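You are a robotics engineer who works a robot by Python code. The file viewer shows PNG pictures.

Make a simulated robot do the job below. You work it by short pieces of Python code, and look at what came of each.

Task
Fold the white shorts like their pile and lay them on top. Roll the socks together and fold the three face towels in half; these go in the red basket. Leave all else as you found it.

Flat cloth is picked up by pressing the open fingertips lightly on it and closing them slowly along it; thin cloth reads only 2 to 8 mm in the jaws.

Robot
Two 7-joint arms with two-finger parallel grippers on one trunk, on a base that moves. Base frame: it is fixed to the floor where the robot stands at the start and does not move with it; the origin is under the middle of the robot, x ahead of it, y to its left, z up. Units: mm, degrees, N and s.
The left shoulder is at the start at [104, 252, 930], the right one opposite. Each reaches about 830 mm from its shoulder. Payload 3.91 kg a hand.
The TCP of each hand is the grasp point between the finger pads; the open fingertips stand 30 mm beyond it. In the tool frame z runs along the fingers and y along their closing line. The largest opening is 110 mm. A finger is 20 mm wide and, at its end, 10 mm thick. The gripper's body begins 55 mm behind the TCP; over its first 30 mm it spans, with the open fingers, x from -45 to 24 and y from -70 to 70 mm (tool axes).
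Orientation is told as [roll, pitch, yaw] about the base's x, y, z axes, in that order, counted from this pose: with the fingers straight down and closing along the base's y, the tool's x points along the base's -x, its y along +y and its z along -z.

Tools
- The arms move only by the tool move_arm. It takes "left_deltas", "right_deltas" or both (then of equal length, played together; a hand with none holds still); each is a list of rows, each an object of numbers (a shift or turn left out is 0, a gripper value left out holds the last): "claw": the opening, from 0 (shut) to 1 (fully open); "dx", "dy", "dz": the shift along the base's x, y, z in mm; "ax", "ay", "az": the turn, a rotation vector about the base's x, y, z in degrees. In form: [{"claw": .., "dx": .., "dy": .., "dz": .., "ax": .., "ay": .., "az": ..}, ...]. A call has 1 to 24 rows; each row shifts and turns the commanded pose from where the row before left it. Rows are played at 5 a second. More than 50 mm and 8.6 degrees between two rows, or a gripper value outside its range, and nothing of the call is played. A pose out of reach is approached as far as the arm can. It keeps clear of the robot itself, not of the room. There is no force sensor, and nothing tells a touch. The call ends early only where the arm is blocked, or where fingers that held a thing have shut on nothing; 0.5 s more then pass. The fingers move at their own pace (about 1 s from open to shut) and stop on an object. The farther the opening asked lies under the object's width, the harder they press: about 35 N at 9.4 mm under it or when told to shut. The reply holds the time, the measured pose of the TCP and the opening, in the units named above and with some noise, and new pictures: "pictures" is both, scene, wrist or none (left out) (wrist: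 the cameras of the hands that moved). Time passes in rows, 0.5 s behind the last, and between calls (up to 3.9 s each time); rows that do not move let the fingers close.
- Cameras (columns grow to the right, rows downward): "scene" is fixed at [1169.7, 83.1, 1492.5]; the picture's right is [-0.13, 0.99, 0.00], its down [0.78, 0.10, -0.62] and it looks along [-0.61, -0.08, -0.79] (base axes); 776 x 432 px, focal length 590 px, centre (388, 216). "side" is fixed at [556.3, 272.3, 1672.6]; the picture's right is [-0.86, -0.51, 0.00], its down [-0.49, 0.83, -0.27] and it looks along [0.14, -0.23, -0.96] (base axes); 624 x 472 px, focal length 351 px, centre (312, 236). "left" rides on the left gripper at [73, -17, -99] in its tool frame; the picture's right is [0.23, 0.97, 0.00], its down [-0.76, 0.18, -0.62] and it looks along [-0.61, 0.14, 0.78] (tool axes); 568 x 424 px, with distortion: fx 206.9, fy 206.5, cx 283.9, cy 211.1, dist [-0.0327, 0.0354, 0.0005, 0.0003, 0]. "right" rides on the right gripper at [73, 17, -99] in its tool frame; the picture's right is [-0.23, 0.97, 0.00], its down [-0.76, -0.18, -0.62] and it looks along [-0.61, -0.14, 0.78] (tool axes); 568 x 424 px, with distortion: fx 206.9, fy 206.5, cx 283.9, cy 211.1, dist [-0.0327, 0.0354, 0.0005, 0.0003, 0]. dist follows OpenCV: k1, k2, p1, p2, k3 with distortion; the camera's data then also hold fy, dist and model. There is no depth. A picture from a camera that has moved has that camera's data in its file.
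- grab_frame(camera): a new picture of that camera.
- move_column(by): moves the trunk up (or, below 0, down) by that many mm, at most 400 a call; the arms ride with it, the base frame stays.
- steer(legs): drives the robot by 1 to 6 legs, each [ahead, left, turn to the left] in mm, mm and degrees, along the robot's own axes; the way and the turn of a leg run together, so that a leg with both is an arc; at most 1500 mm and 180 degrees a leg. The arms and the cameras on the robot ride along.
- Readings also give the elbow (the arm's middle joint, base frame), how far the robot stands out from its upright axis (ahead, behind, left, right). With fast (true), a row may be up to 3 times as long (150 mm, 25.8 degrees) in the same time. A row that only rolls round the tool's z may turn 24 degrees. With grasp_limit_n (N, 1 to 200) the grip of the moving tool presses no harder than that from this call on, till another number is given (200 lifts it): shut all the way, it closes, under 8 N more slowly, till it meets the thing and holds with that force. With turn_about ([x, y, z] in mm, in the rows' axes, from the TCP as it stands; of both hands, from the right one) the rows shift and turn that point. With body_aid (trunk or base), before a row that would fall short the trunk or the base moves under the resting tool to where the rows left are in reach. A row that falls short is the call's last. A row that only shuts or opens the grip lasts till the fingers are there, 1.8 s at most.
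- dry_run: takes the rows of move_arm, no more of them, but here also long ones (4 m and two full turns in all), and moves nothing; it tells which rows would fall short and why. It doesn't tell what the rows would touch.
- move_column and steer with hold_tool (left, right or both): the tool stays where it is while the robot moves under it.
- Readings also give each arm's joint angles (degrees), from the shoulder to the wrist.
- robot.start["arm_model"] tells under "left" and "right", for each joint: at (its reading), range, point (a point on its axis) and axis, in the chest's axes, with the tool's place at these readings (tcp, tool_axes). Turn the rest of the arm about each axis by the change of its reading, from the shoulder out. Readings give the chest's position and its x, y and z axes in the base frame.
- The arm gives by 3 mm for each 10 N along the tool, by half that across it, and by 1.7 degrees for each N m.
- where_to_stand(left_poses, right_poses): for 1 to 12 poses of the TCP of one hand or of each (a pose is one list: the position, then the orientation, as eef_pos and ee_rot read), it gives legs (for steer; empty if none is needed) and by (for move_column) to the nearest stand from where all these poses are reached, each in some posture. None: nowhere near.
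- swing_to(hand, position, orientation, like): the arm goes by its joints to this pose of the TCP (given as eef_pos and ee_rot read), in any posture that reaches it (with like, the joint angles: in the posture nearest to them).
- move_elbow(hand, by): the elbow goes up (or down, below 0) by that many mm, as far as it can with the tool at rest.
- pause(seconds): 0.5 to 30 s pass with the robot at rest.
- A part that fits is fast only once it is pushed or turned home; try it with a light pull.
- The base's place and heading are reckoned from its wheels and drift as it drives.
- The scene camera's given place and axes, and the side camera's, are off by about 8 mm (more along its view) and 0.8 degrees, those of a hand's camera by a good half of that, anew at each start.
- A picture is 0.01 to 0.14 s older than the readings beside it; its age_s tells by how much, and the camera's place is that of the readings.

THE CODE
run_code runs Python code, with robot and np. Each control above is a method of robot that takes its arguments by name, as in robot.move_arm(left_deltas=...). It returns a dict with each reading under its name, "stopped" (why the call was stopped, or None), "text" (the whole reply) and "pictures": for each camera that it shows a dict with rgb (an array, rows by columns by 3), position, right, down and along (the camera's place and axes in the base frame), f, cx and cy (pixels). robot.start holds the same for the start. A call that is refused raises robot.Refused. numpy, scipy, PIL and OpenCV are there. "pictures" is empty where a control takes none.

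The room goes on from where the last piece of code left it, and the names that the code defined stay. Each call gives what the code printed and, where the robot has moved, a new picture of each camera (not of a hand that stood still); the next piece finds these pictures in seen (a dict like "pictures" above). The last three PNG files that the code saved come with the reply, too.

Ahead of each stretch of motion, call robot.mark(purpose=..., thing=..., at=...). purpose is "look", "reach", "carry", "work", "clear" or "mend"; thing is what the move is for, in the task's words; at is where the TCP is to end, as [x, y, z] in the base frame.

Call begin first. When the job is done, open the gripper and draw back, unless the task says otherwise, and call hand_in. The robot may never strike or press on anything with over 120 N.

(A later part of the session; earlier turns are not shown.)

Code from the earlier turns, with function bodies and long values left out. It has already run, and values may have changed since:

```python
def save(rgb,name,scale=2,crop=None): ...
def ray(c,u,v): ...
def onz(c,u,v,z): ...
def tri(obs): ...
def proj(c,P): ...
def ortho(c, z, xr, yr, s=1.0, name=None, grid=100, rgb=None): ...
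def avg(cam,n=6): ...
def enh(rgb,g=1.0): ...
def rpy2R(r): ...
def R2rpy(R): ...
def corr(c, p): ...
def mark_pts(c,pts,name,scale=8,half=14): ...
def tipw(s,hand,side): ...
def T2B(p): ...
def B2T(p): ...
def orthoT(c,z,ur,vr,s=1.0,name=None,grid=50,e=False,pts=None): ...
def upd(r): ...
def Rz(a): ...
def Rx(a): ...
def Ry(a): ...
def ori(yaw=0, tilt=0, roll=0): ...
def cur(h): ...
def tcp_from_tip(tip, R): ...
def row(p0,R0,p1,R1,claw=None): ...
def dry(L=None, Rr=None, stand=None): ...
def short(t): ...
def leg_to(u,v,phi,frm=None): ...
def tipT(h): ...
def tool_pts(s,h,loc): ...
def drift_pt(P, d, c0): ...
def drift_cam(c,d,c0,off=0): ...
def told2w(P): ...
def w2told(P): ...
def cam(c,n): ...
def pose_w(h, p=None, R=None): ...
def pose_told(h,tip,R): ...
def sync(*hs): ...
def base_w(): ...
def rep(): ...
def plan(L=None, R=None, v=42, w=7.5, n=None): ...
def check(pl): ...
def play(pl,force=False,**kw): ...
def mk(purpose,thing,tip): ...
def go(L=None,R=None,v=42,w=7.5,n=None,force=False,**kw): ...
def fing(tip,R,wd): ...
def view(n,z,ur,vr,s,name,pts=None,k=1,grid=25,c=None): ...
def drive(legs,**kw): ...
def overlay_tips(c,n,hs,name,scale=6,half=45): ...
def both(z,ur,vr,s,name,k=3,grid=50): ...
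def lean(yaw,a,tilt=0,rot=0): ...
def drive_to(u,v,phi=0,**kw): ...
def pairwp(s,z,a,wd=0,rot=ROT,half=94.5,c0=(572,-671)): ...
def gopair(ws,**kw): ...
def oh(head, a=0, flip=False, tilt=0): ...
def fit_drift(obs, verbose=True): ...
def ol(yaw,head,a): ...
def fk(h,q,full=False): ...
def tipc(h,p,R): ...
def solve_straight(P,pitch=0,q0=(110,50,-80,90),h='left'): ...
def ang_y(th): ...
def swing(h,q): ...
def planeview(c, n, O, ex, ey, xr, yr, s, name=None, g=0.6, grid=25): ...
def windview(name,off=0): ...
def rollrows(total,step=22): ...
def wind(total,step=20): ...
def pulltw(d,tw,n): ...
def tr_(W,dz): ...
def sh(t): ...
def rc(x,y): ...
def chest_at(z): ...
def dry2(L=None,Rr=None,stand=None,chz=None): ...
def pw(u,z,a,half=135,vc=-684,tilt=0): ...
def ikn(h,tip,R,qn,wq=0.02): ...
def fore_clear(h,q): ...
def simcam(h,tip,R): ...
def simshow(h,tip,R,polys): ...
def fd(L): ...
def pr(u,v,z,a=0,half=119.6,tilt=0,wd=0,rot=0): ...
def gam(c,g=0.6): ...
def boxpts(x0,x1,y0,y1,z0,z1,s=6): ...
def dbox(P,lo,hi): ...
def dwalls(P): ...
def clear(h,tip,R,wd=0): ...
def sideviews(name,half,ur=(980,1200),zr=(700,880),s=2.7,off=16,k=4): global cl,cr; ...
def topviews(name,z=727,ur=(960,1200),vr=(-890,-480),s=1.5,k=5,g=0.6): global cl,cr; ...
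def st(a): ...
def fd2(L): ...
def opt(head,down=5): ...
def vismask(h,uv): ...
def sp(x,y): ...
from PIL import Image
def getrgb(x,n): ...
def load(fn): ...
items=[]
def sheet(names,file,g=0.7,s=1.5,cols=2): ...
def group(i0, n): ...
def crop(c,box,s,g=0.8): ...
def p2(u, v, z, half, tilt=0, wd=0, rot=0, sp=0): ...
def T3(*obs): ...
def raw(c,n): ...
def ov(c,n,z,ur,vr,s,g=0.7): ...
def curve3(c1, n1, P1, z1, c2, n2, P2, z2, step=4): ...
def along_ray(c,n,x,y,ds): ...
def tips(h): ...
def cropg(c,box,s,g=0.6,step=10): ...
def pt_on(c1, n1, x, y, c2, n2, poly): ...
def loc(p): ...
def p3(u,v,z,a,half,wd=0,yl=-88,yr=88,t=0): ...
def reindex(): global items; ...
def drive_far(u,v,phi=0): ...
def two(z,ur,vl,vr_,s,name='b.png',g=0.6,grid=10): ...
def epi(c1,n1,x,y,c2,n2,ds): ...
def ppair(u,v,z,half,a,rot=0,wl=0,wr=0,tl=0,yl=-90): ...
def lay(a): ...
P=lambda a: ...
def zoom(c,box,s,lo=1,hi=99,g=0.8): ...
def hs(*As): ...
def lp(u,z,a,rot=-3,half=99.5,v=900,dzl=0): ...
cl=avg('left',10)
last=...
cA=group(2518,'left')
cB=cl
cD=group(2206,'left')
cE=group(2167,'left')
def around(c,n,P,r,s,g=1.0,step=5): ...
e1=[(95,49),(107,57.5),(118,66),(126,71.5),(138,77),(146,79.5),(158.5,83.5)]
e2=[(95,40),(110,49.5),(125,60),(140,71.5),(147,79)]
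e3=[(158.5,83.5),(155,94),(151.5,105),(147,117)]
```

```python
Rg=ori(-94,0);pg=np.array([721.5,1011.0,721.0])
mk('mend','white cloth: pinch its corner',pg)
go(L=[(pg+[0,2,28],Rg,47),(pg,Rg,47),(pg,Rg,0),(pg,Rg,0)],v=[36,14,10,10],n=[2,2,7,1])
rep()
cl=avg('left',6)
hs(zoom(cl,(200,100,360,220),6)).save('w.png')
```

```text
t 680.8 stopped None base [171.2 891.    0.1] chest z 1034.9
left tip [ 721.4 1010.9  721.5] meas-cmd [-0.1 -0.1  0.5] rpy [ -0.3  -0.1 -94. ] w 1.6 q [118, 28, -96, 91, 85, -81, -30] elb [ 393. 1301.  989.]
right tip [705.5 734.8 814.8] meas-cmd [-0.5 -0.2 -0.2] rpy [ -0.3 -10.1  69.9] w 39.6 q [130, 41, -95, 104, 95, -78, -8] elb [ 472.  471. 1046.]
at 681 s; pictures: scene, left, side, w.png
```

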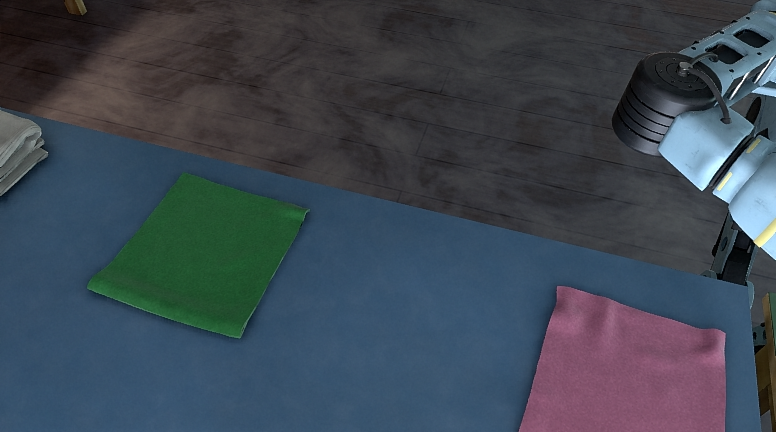

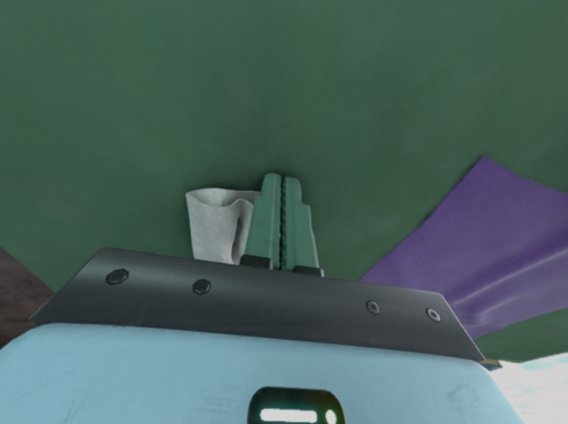

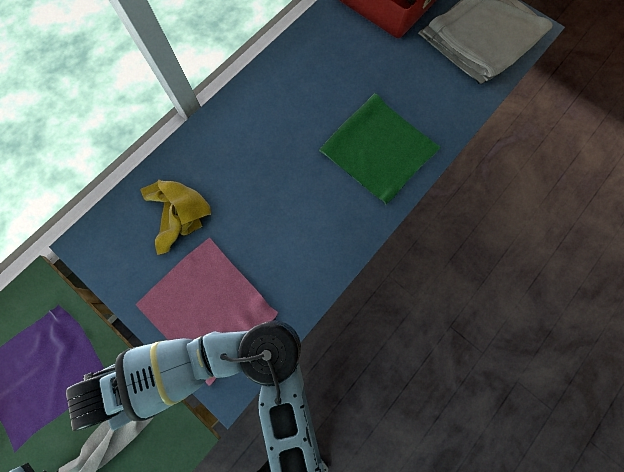

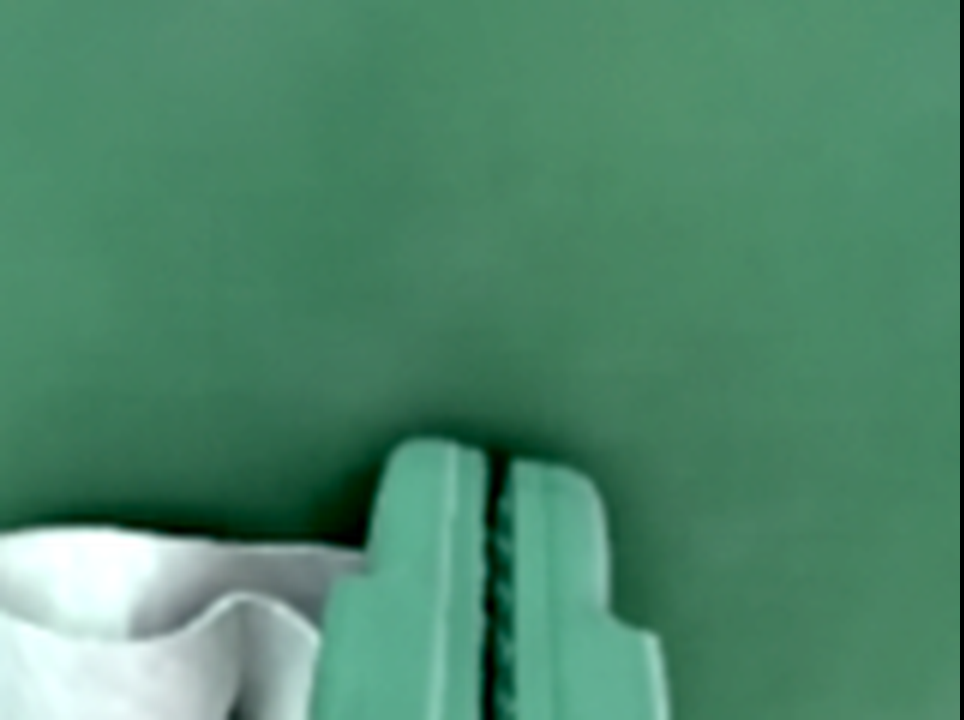

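```python
Lw=[((720,1006,770),Rg,0),((708,965,900),ori(-92,0),0),((690,945,1072),ori(-90,0),0)]
Rw=[((704,732,830),ori(76,20),38),((696,750,865),ori(85,42),32),((690,790,885),ori(90,60),28)]
mk('mend','white cloth: lift it by its corner so it falls open',(690,945,1072))
print(go(L=Lw,R=Rw,v=[18,32,34]))
rep()
cl=avg('left',8);cr=avg('right',8)
Image.fromarray(np.hstack([gam(cl,0.8)['rgb'],gam(cr,0.8)['rgb']])).resize((1704,636),Image.LANCZOS).save('w.png')
```

```text
True
t 684.2 stopped None base [171.2 891.    0.1] chest z 1035.4
left tip [ 689.5  945.4 1071.9] meas-cmd [-0.5  0.4 -0.1] rpy [  0.   -0.2 -89.8] w 1.6 q [151, 15, -83, 75, 113, -109, -24] elb [ 389. 1226. 1177.]
right tip [690.1 789.8 884.6] meas-cmd [ 0.1 -0.2 -0.4] rpy [ -0.4 -60.   90.3] w 27.6 q [111, 54, -76, 105, 128, -52, -55] elb [426. 409. 981.]
at 689 s; pictures: scene, right, left, side, w.png
```

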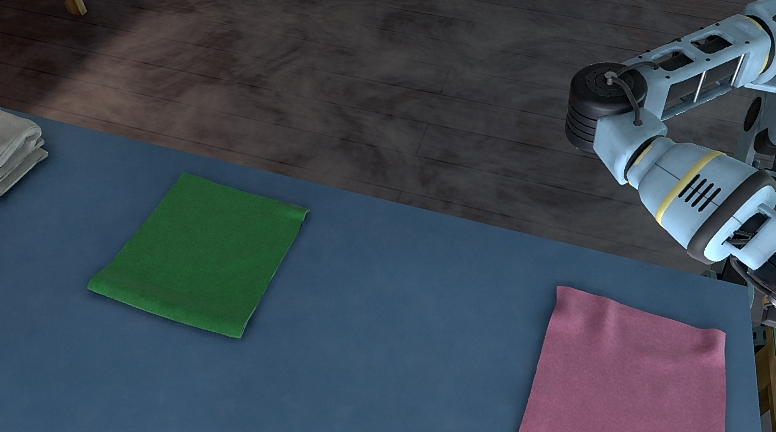

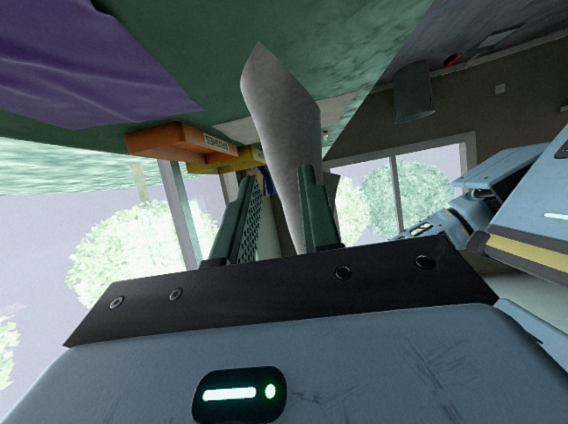

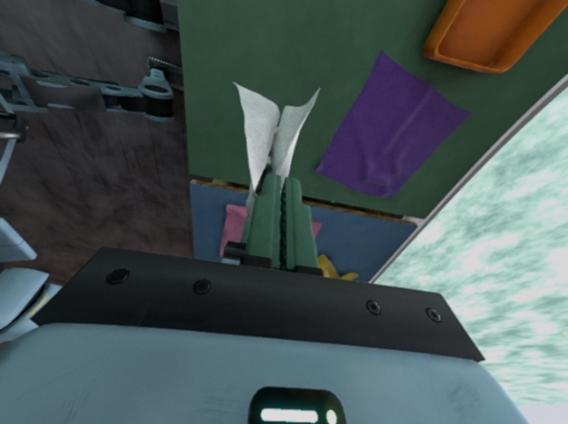

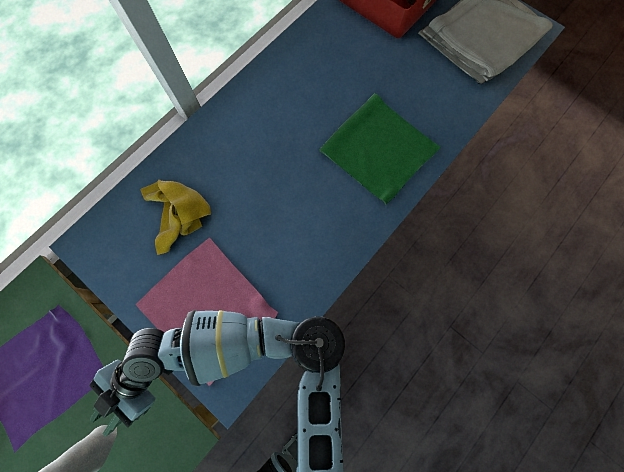

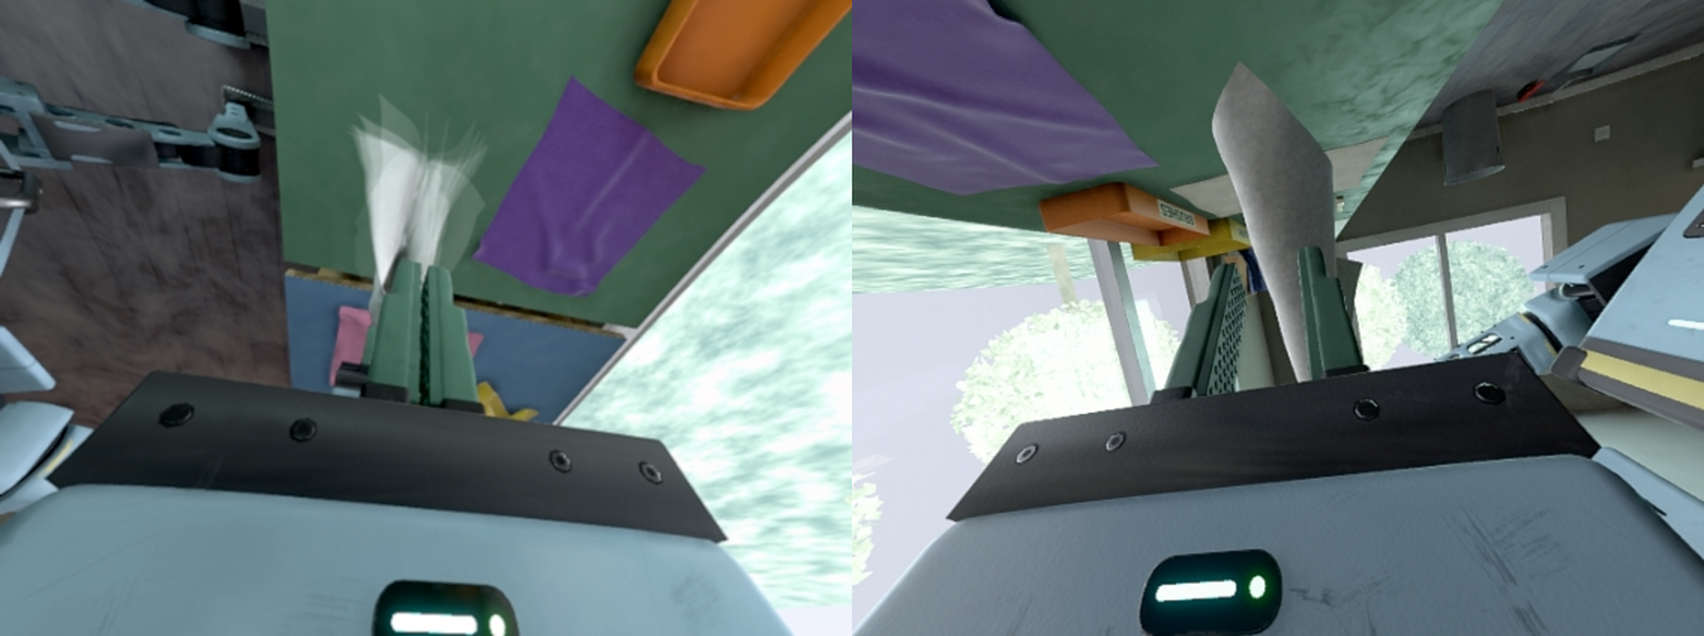

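```python
cl=avg('left',8);cr=avg('right',8);cs=avg('side',6)
G=pose_w('left')[0]
hs(cropg(cl,(215,65,335,225),6,g=0.9),cropg(cr,(225,25,365,265),4,g=0.6)).save('w.png')
hs(zoom(cs,(20,390,150,472),8)).save('a.png')
for p in[(235,83),(319,89),(280,112)]:
    print('L',p);epi(cl,'left',*p,cr,'right',[280,310,340,370,400,430])
```

```text
L (235, 83)
   280 [628. 978. 922.] dG 165 [338. 190.]
   310 [623. 973. 893.] dG 193 [338. 171.]
   340 [618. 968. 864.] dG 221 [339. 150.]
   370 [613. 963. 835.] dG 250 [340. 128.]
   400 [608. 958. 806.] dG 279 [341. 105.]
   430 [602. 953. 776.] dG 308 [342.  81.]
L (319, 89)
   280 [723. 994. 920.] dG 163 [280. 198.]
   310 [728. 991. 890.] dG 191 [273. 182.]
   340 [733. 987. 861.] dG 219 [267. 165.]
   370 [738. 984. 832.] dG 248 [259. 147.]
   400 [743. 981. 802.] dG 277 [252. 129.]
   430 [748. 978. 773.] dG 306 [245. 110.]
L (280, 112)
   280 [684. 959. 922.] dG 151 [302. 197.]
   310 [685. 953. 893.] dG 179 [297. 178.]
   340 [686. 946. 863.] dG 208 [293. 158.]
   370 [687. 939. 834.] dG 238 [288. 136.]
   400 [688. 932. 805.] dG 267 [282. 113.]
   430 [689. 925. 776.] dG 297 [276.  88.]
at 689 s; pictures: w.png, a.png
```

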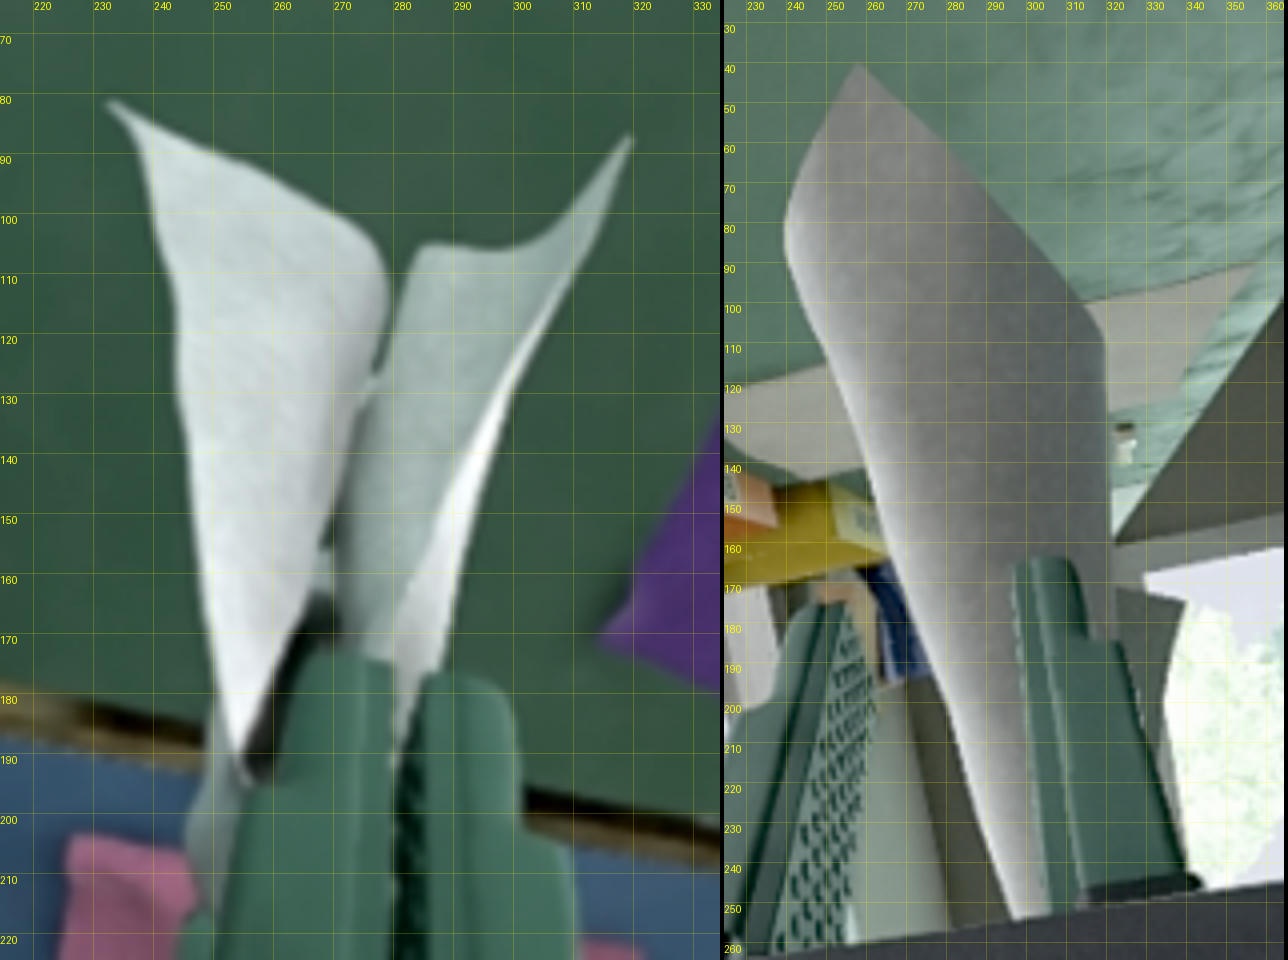

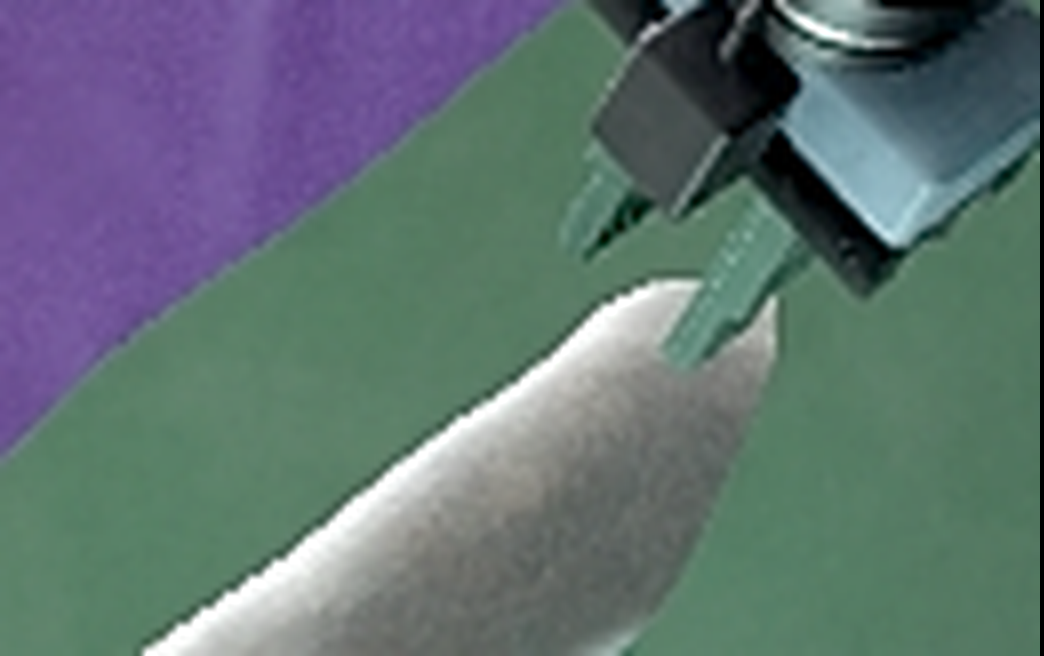

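```python
print('near',T3((cl,'left',232,81),(cr,'right',341,175)))
epi(cr,'right',258,40,cl,'left',[200,230,260,290])
Lw=[((690,945,1098),ori(-195,0),0)]
Rw=[((775,815,850),ori(128,58),28)]
print(check(plan(Lw,Rw,42,7.5,None)))
print(check(plan(Lw+[None],Rw+[((705,898,858),ori(132,58),28)],42,7.5,None)))
```

```text
near (array([620.1, 975.2, 900.4]), array([0.3, 0.3]))
   200 [688. 813. 788.] dG 314 [268. 167.]
   230 [691. 838. 772.] dG 319 [272. 154.]
   260 [694. 863. 756.] dG 327 [276. 140.]
   290 [697. 889. 740.] dG 337 [280. 126.]
(14, 'every row is in reach')
(17, 'every row is in reach')
at 689 s; pictures: scene, side
```

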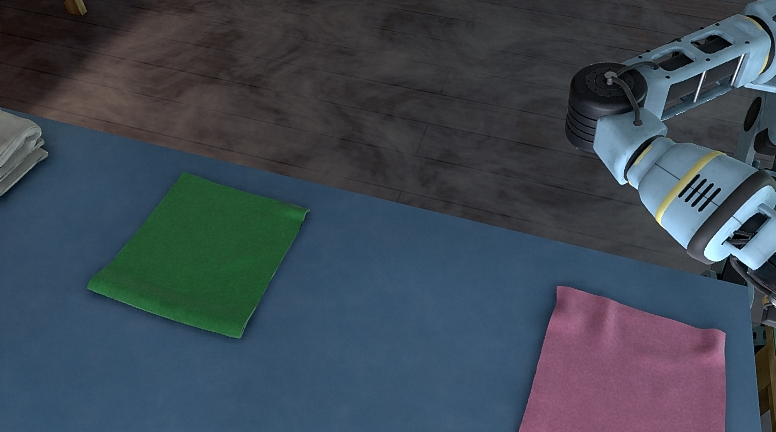

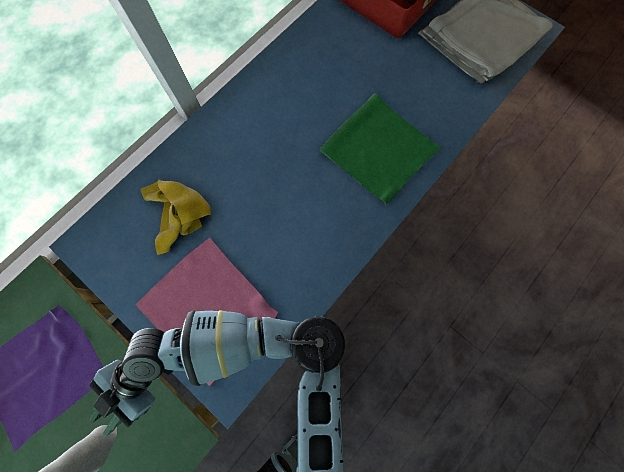

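```python
Lw=[((690,945,1090),ori(-195,0),0)]
Rw=[((778,818,868),ori(128,58),28)]
mk('mend','white cloth: turn its free corner to the right hand',(778,818,868))
print(go(L=Lw,R=Rw,n=[16]))
rep()
upd(robot.pause(seconds=1.0))
cl=avg('left',6);cr=avg('right',6)
G=pose_w('left')[0]
hs(cropg(cl,(215,65,335,225),6,g=0.9),cropg(cr,(205,45,345,265),4.4,g=0.6)).save('w.png')
```

```text
True
t 693.0 stopped None base [171.2 891.    0.1] chest z 1034.8
left tip [ 690.6  945.6 1089. ] meas-cmd [ 0.6  0.6 -1. ] rpy [  0.   -0.2 165. ] w 1.4 q [153, 14, -82, 72, 113, -112, -130] elb [ 388. 1218. 1184.]
right tip [777.7 818.2 868.2] meas-cmd [-0.3  0.2  0.2] rpy [ -0.2 -57.9 128.1] w 27.6 q [119, 8, -76, 23, 131, -110, -102] elb [ 511.  659. 1001.]
at 698 s; pictures: scene, right, left, side, w.png
```

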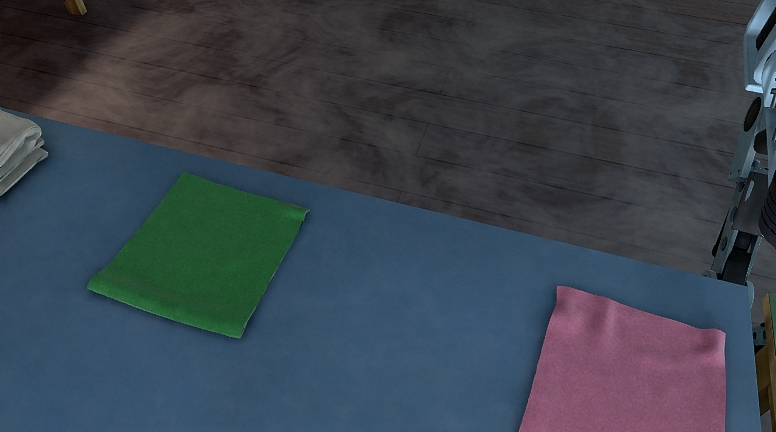

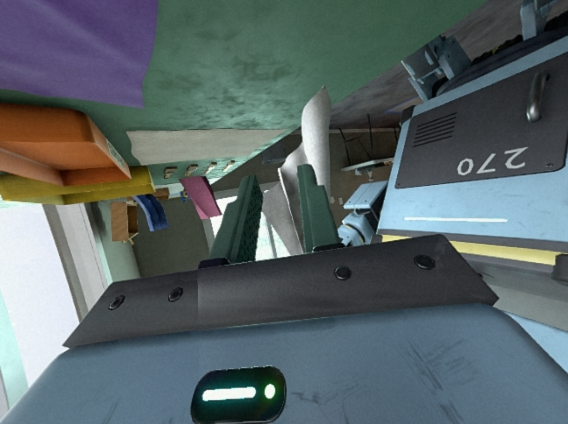

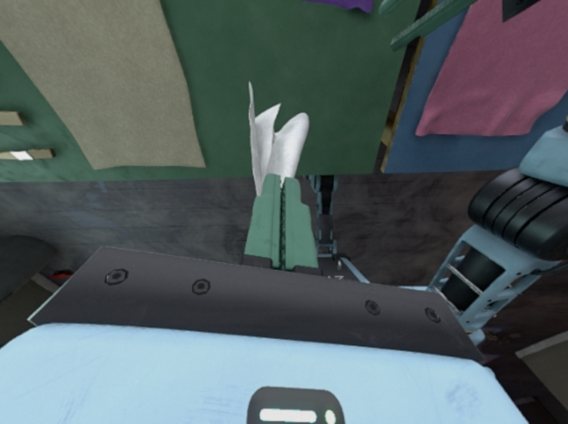

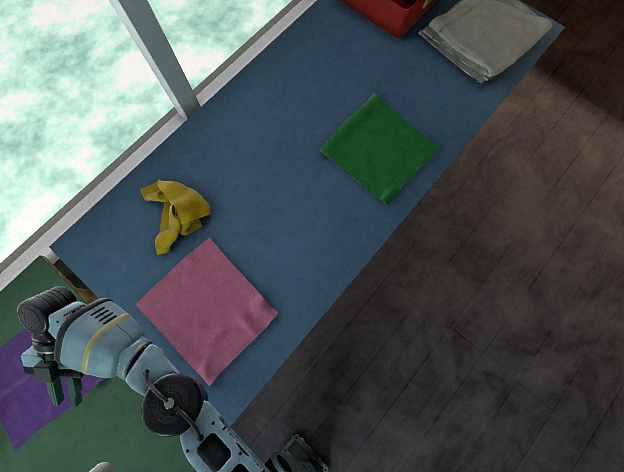

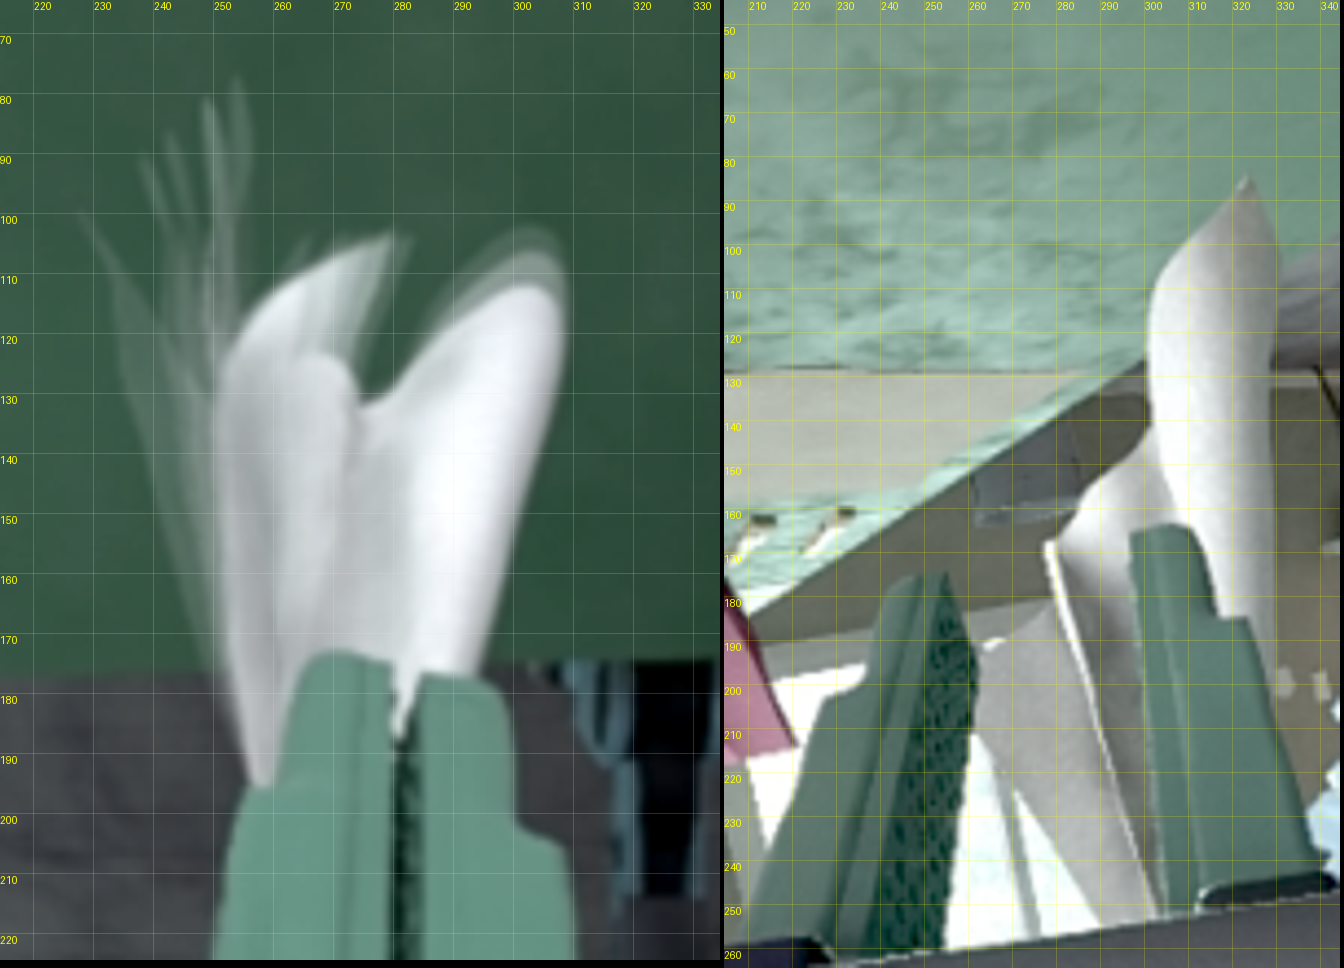

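```python
cl=avg('left',6);cr=avg('right',6)
hs(cropg(cl,(215,65,335,225),6,g=0.9),cropg(cr,(225,65,345,265),4.8,g=0.9)).save('w.png')
for p in[(250,82),(280,103),(303,112)]:
    print('L',p);epi(cl,'left',*p,cr,'right',[280,310,340,370,400,430])
```

```text
L (250, 82)
   280 [738. 982. 937.] dG 164 [256. 232.]
   310 [735. 987. 907.] dG 191 [254. 212.]
   340 [731. 991. 878.] dG 220 [251. 193.]
   370 [728. 995. 849.] dG 249 [248. 174.]
   400 [ 724. 1000.  819.] dG 278 [245. 156.]
   430 [ 721. 1004.  790.] dG 307 [242. 137.]
L (280, 103)
   280 [716. 949. 938.] dG 154 [280. 230.]
   310 [710. 950. 908.] dG 182 [279. 209.]
   340 [704. 950. 879.] dG 211 [279. 188.]
   370 [698. 951. 849.] dG 240 [278. 167.]
   400 [692. 952. 820.] dG 269 [277. 146.]
   430 [686. 953. 791.] dG 299 [277. 126.]
L (303, 112)
   280 [705. 921. 940.] dG 152 [297. 231.]
   310 [698. 919. 911.] dG 180 [298. 209.]
   340 [691. 917. 882.] dG 209 [300. 186.]
   370 [684. 915. 853.] dG 238 [301. 163.]
   400 [677. 912. 824.] dG 268 [302. 140.]
   430 [670. 910. 795.] dG 297 [303. 117.]
at 698 s; pictures: w.png
```

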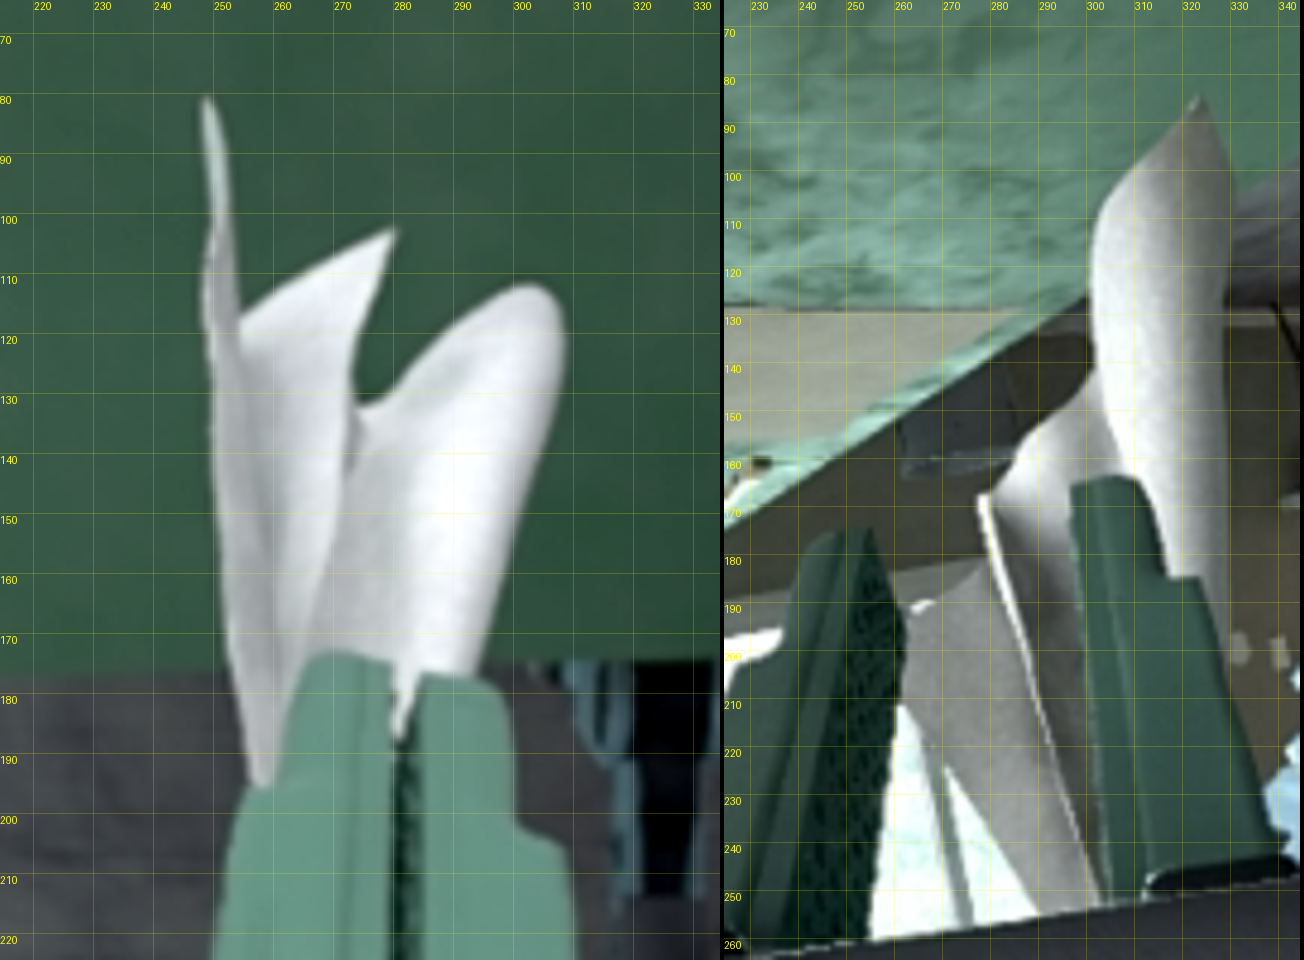

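```python
C2,r=T3((cl,'left',280.5,102.5),(cr,'right',278.5,167));print(C2,r)
low=[(278.5,167),(283,162),(286,156),(292,151),(298,146.5),(303,140)]
for p in[(274,105),(268,108),(261,112.5),(255,117)]: print('low',p,pt_on(cl,'left',*p,cr,'right',low))
up=[(278.5,167),(281,180),(287,200),(295,228),(303,255)]
for p in[(278,110),(275,117),(273,124),(273,133),(271,145)]: print('hem',p,pt_on(cl,'left',*p,cr,'right',up))
sil=[(323,85),(310,98),(303,108),(301,125),(303,145),(309,163),(317,185)]
for p in[(303,112),(296,114),(290,119),(282,128),(308,120),(305,135),(300,152)]: print('cone',p,pt_on(cl,'left',*p,cr,'right',sil))
```

```text
[698.3 950.2 849.5] [0.4 0.4]
low (274, 105) (array([695., 961., 848.]), np.float64(2.0))
low (268, 108) (array([690., 971., 846.]), np.float64(2.8))
low (261, 112.5) (array([684., 983., 845.]), np.float64(2.8))
low (255, 117) (array([677., 994., 844.]), np.float64(2.3))
hem (278, 110) (array([694., 954., 879.]), np.float64(0.1))
hem (275, 117) (array([690., 958., 899.]), np.float64(0.0))
hem (273, 124) (array([686., 960., 920.]), np.float64(0.0))
hem (273, 133) (array([684., 959., 949.]), np.float64(0.0))
hem (271, 145) (array([680., 960., 979.]), np.float64(0.1))
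cone (303, 112) (array([676., 912., 819.]), np.float64(0.0))
cone (296, 114) (array([668., 924., 800.]), np.float64(1.7))
cone (290, 119) (array([659., 935., 796.]), np.float64(1.2))
cone (282, 128) (array([646., 950., 809.]), np.float64(0.0))
cone (308, 120) (array([647., 897., 764.]), np.float64(0.1))
cone (305, 135) (array([659., 913., 886.]), np.float64(3.8))
cone (300, 152) (array([634., 921., 893.]), np.float64(14.3))
at 698 s; pictures: none, as the robot has not moved
```

```python
yaw=121;d=Rz(yaw)@[1,0,0];x=Rz(yaw)@[0,1,0]
Rg=ori(yaw,58);pre=C2-28*d-1.5*x+[0,0,20];tg=C2+25*d-1.5*x+[0,0,12]
mk('mend','white cloth: take its second corner',tg)
print(go(R=[(pre,Rg,26),(tg,Rg,26),(tg,None,0),(tg,None,0)],v=[32,16,10,10],n=[3,4,3,1]))
rep()
cl=avg('left',4);cr=avg('right',4)
hs(cropg(cl,(215,45,355,225),5,g=0.9),cropg(cr,(225,65,345,265),4.5,g=0.9)).save('w.png')
```

```text
True
t 700.7 stopped None base [171.2 890.9   0.1] chest z 1035.0
left tip [ 690.4  945.9 1089.2] meas-cmd [ 0.4  0.9 -0.8] rpy [ -0.1  -0.1 165.2] w 1.4 q [153, 14, -82, 72, 113, -111, -130] elb [ 387. 1219. 1184.]
right tip [685.9 972.5 861.9] meas-cmd [-0.8  0.1  0.4] rpy [ -0.3 -58.  121.2] w 1.6 q [114, 15, -78, 71, 131, -74, -73] elb [508. 618. 968.]
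at 702 s; pictures: scene, right, side, w.png
```

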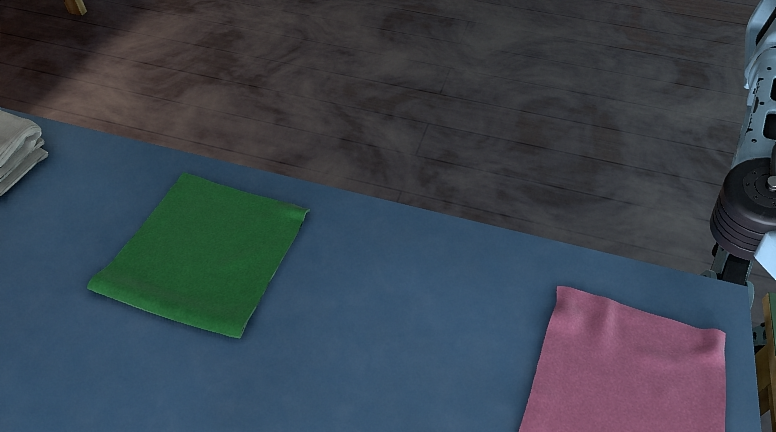

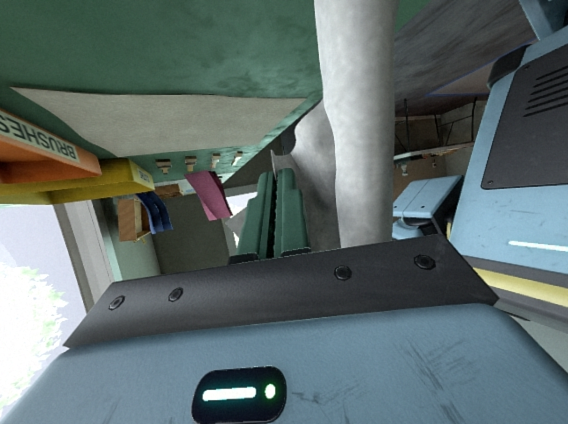

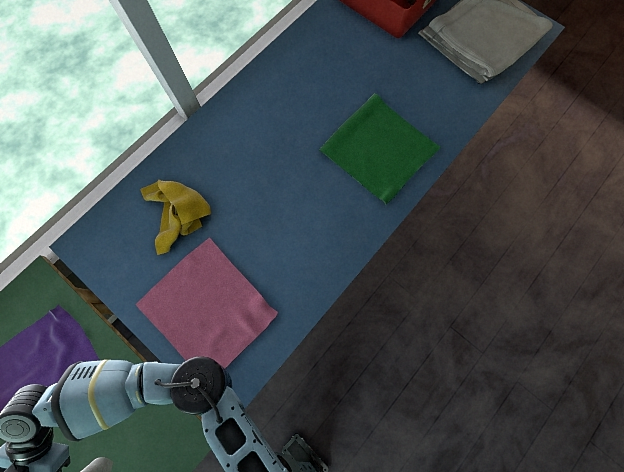

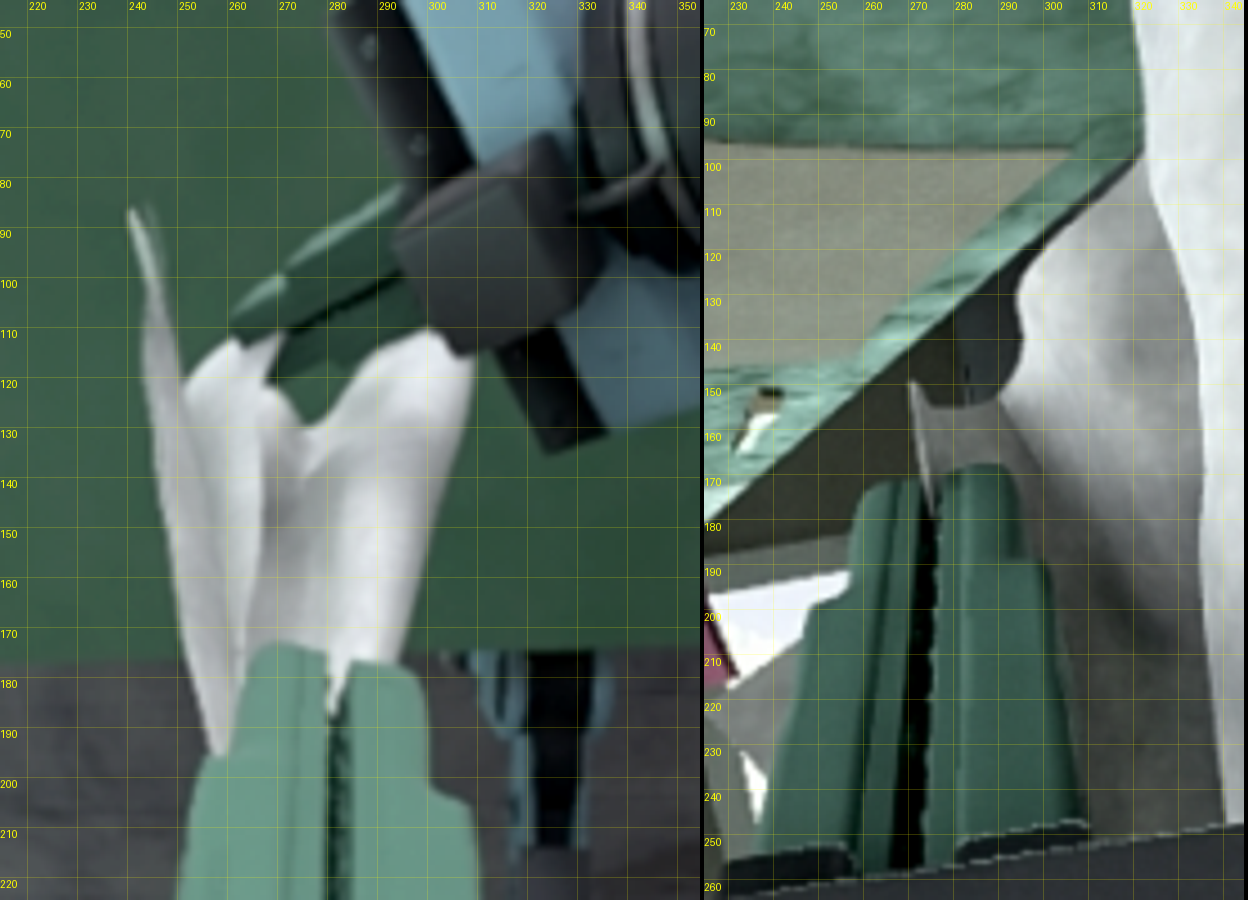

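```python
Lw=[((698,962,1076),ori(-166,0),0),((718,985,1050),ori(-128,0),0),((742,1002,1012),ori(-90,0),0)]
Rw=[((728,885,885),ori(111,42),0),((742,815,935),ori(100,20),0),((742,790,1012),ori(90,0),0)]
print([np.linalg.norm(np.array(a[0])-np.array(b[0])).round() for a,b in zip(Lw,Rw)])
mk('mend','white cloth: spread its hem so it hangs open',Rw[-1][0])
print(go(L=Lw,R=Rw,v=34))
rep()
upd(robot.pause(seconds=0.5))
cl=avg('left',4);cr=avg('right',4)
hs(cropg(cl,(200,45,360,275),4,g=0.9),cropg(cr,(200,45,360,275),4,g=0.9)).save('w.png')
```

```text
[np.float64(208.0), np.float64(207.0), np.float64(212.0)]
True
t 705.7 stopped None base [171.2 890.9   0.1] chest z 1034.8
left tip [ 742.3 1002.5 1011. ] meas-cmd [ 0.3  0.5 -1. ] rpy [ -0.1  -0.1 -90.1] w 1.4 q [152, 21, -98, 75, 114, -99, -36] elb [ 380. 1260. 1169.]
right tip [ 741.3  789.4 1011.8] meas-cmd [-0.7 -0.6 -0.2] rpy [-0.2  0.3 90. ] w 1.6 q [151, 19, -95, 73, 112, -101, -35] elb [ 479.  594. 1165.]
at 708 s; pictures: scene, right, left, side, w.png
```

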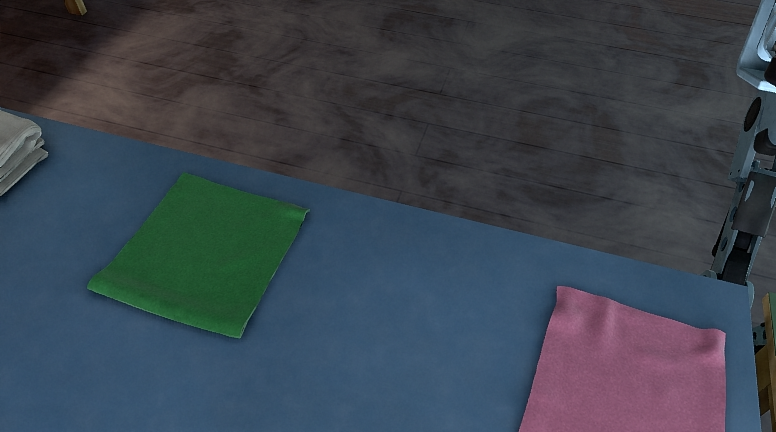

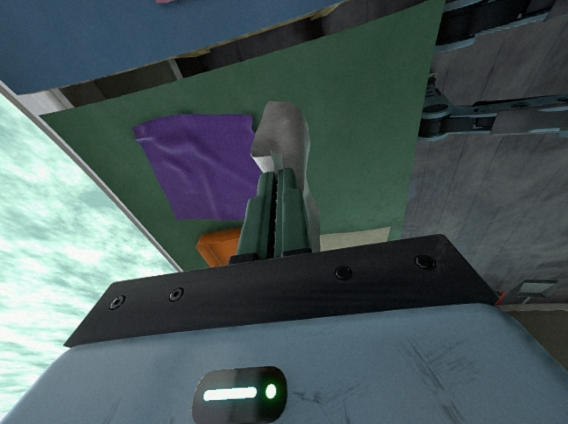

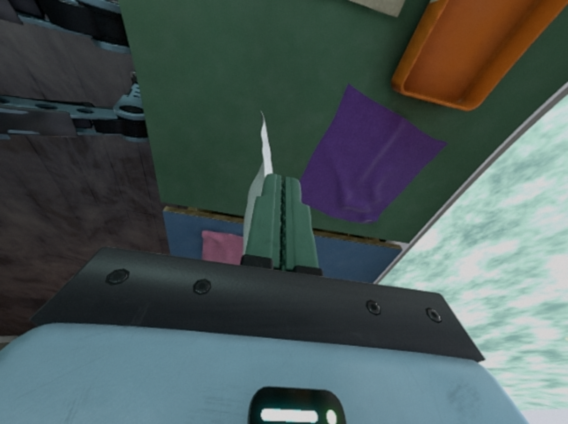

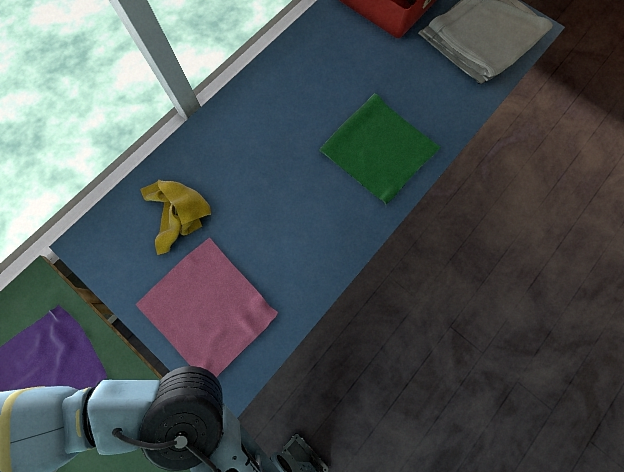

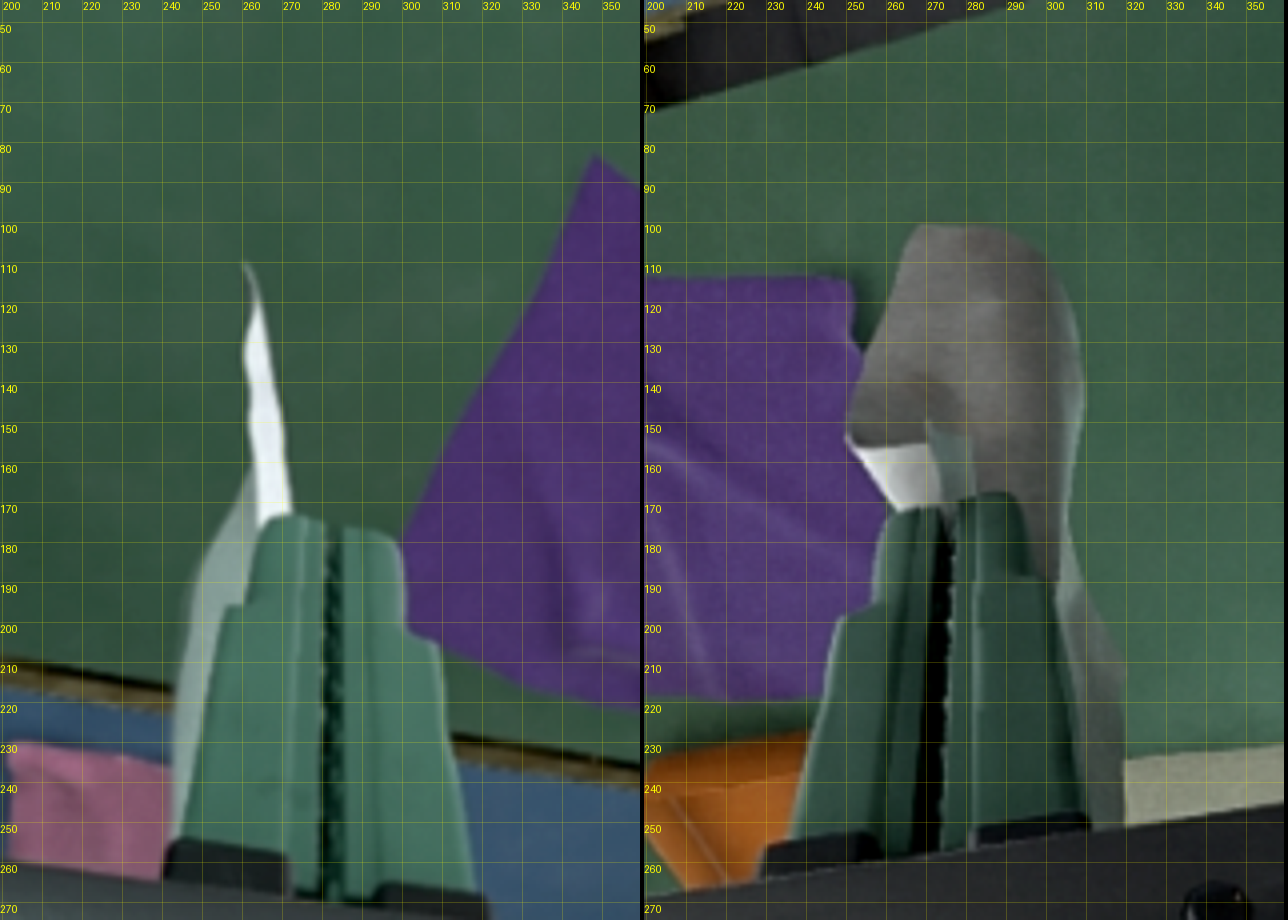

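```python
G=pose_w('left')[0];epi(cl,'left',261,110,cr,'right',[310,340,370])
G=pose_w('right')[0];epi(cr,'right',268,101,cl,'left',[310,340,370])
ws=[pr(792,897,964,0,109,rot=-4),pr(760,897,922,0,110,rot=-4),pr(698,897,862,0,110,rot=-4),pr(634,897,800,0,110,rot=-4),pr(584,897,752,0,110,rot=-4),pr(556,897,727,0,110,rot=-4)]
print(check(plan([w[0] for w in ws],[w[1] for w in ws],30,7.5,None)))
mk('mend','white cloth: lay it flat at its old place',ws[-1][0][0])
print(gopair(ws,v=[28,28,30,30,26,16]))
rep()
cl=avg('left',6);cr=avg('right',6)
two(722,(480,860),(850,1090),(700,940),2,grid=50,g=0.9)
view('side',721,(480,900),(690,1100),2,'a.png',k=4,grid=50);
```

```text
310 [ 712. 1007.  833.] dG 181 [321. 226.]
   340 [ 711. 1000.  804.] dG 209 [320. 214.]
   370 [709. 993. 775.] dG 239 [318. 203.]
   310 [755. 767. 833.] dG 180 [263. 236.]
   340 [758. 772. 804.] dG 209 [266. 225.]
   370 [761. 777. 775.] dG 238 [269. 215.]
(16, 'every row is in reach')
True
t 712.1 stopped None base [171.2 890.9   0.1] chest z 1034.7
left tip [ 564.6 1007.2  726.3] meas-cmd [ 0.9  0.4 -0.7] rpy [ -0.2   0.2 -94. ] w 1.4 q [133, 32, -115, 126, 84, -69, -1] elb [ 378. 1322. 1056.]
right tip [547.8 787.4 727.7] meas-cmd [-0.5  0.1  0.7] rpy [-0.4  0.1 86. ] w 1.6 q [132, 30, -112, 128, 83, -72, 12] elb [ 497.  530. 1050.]
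at 712 s; pictures: scene, right, left, side, b.png, a.png
```

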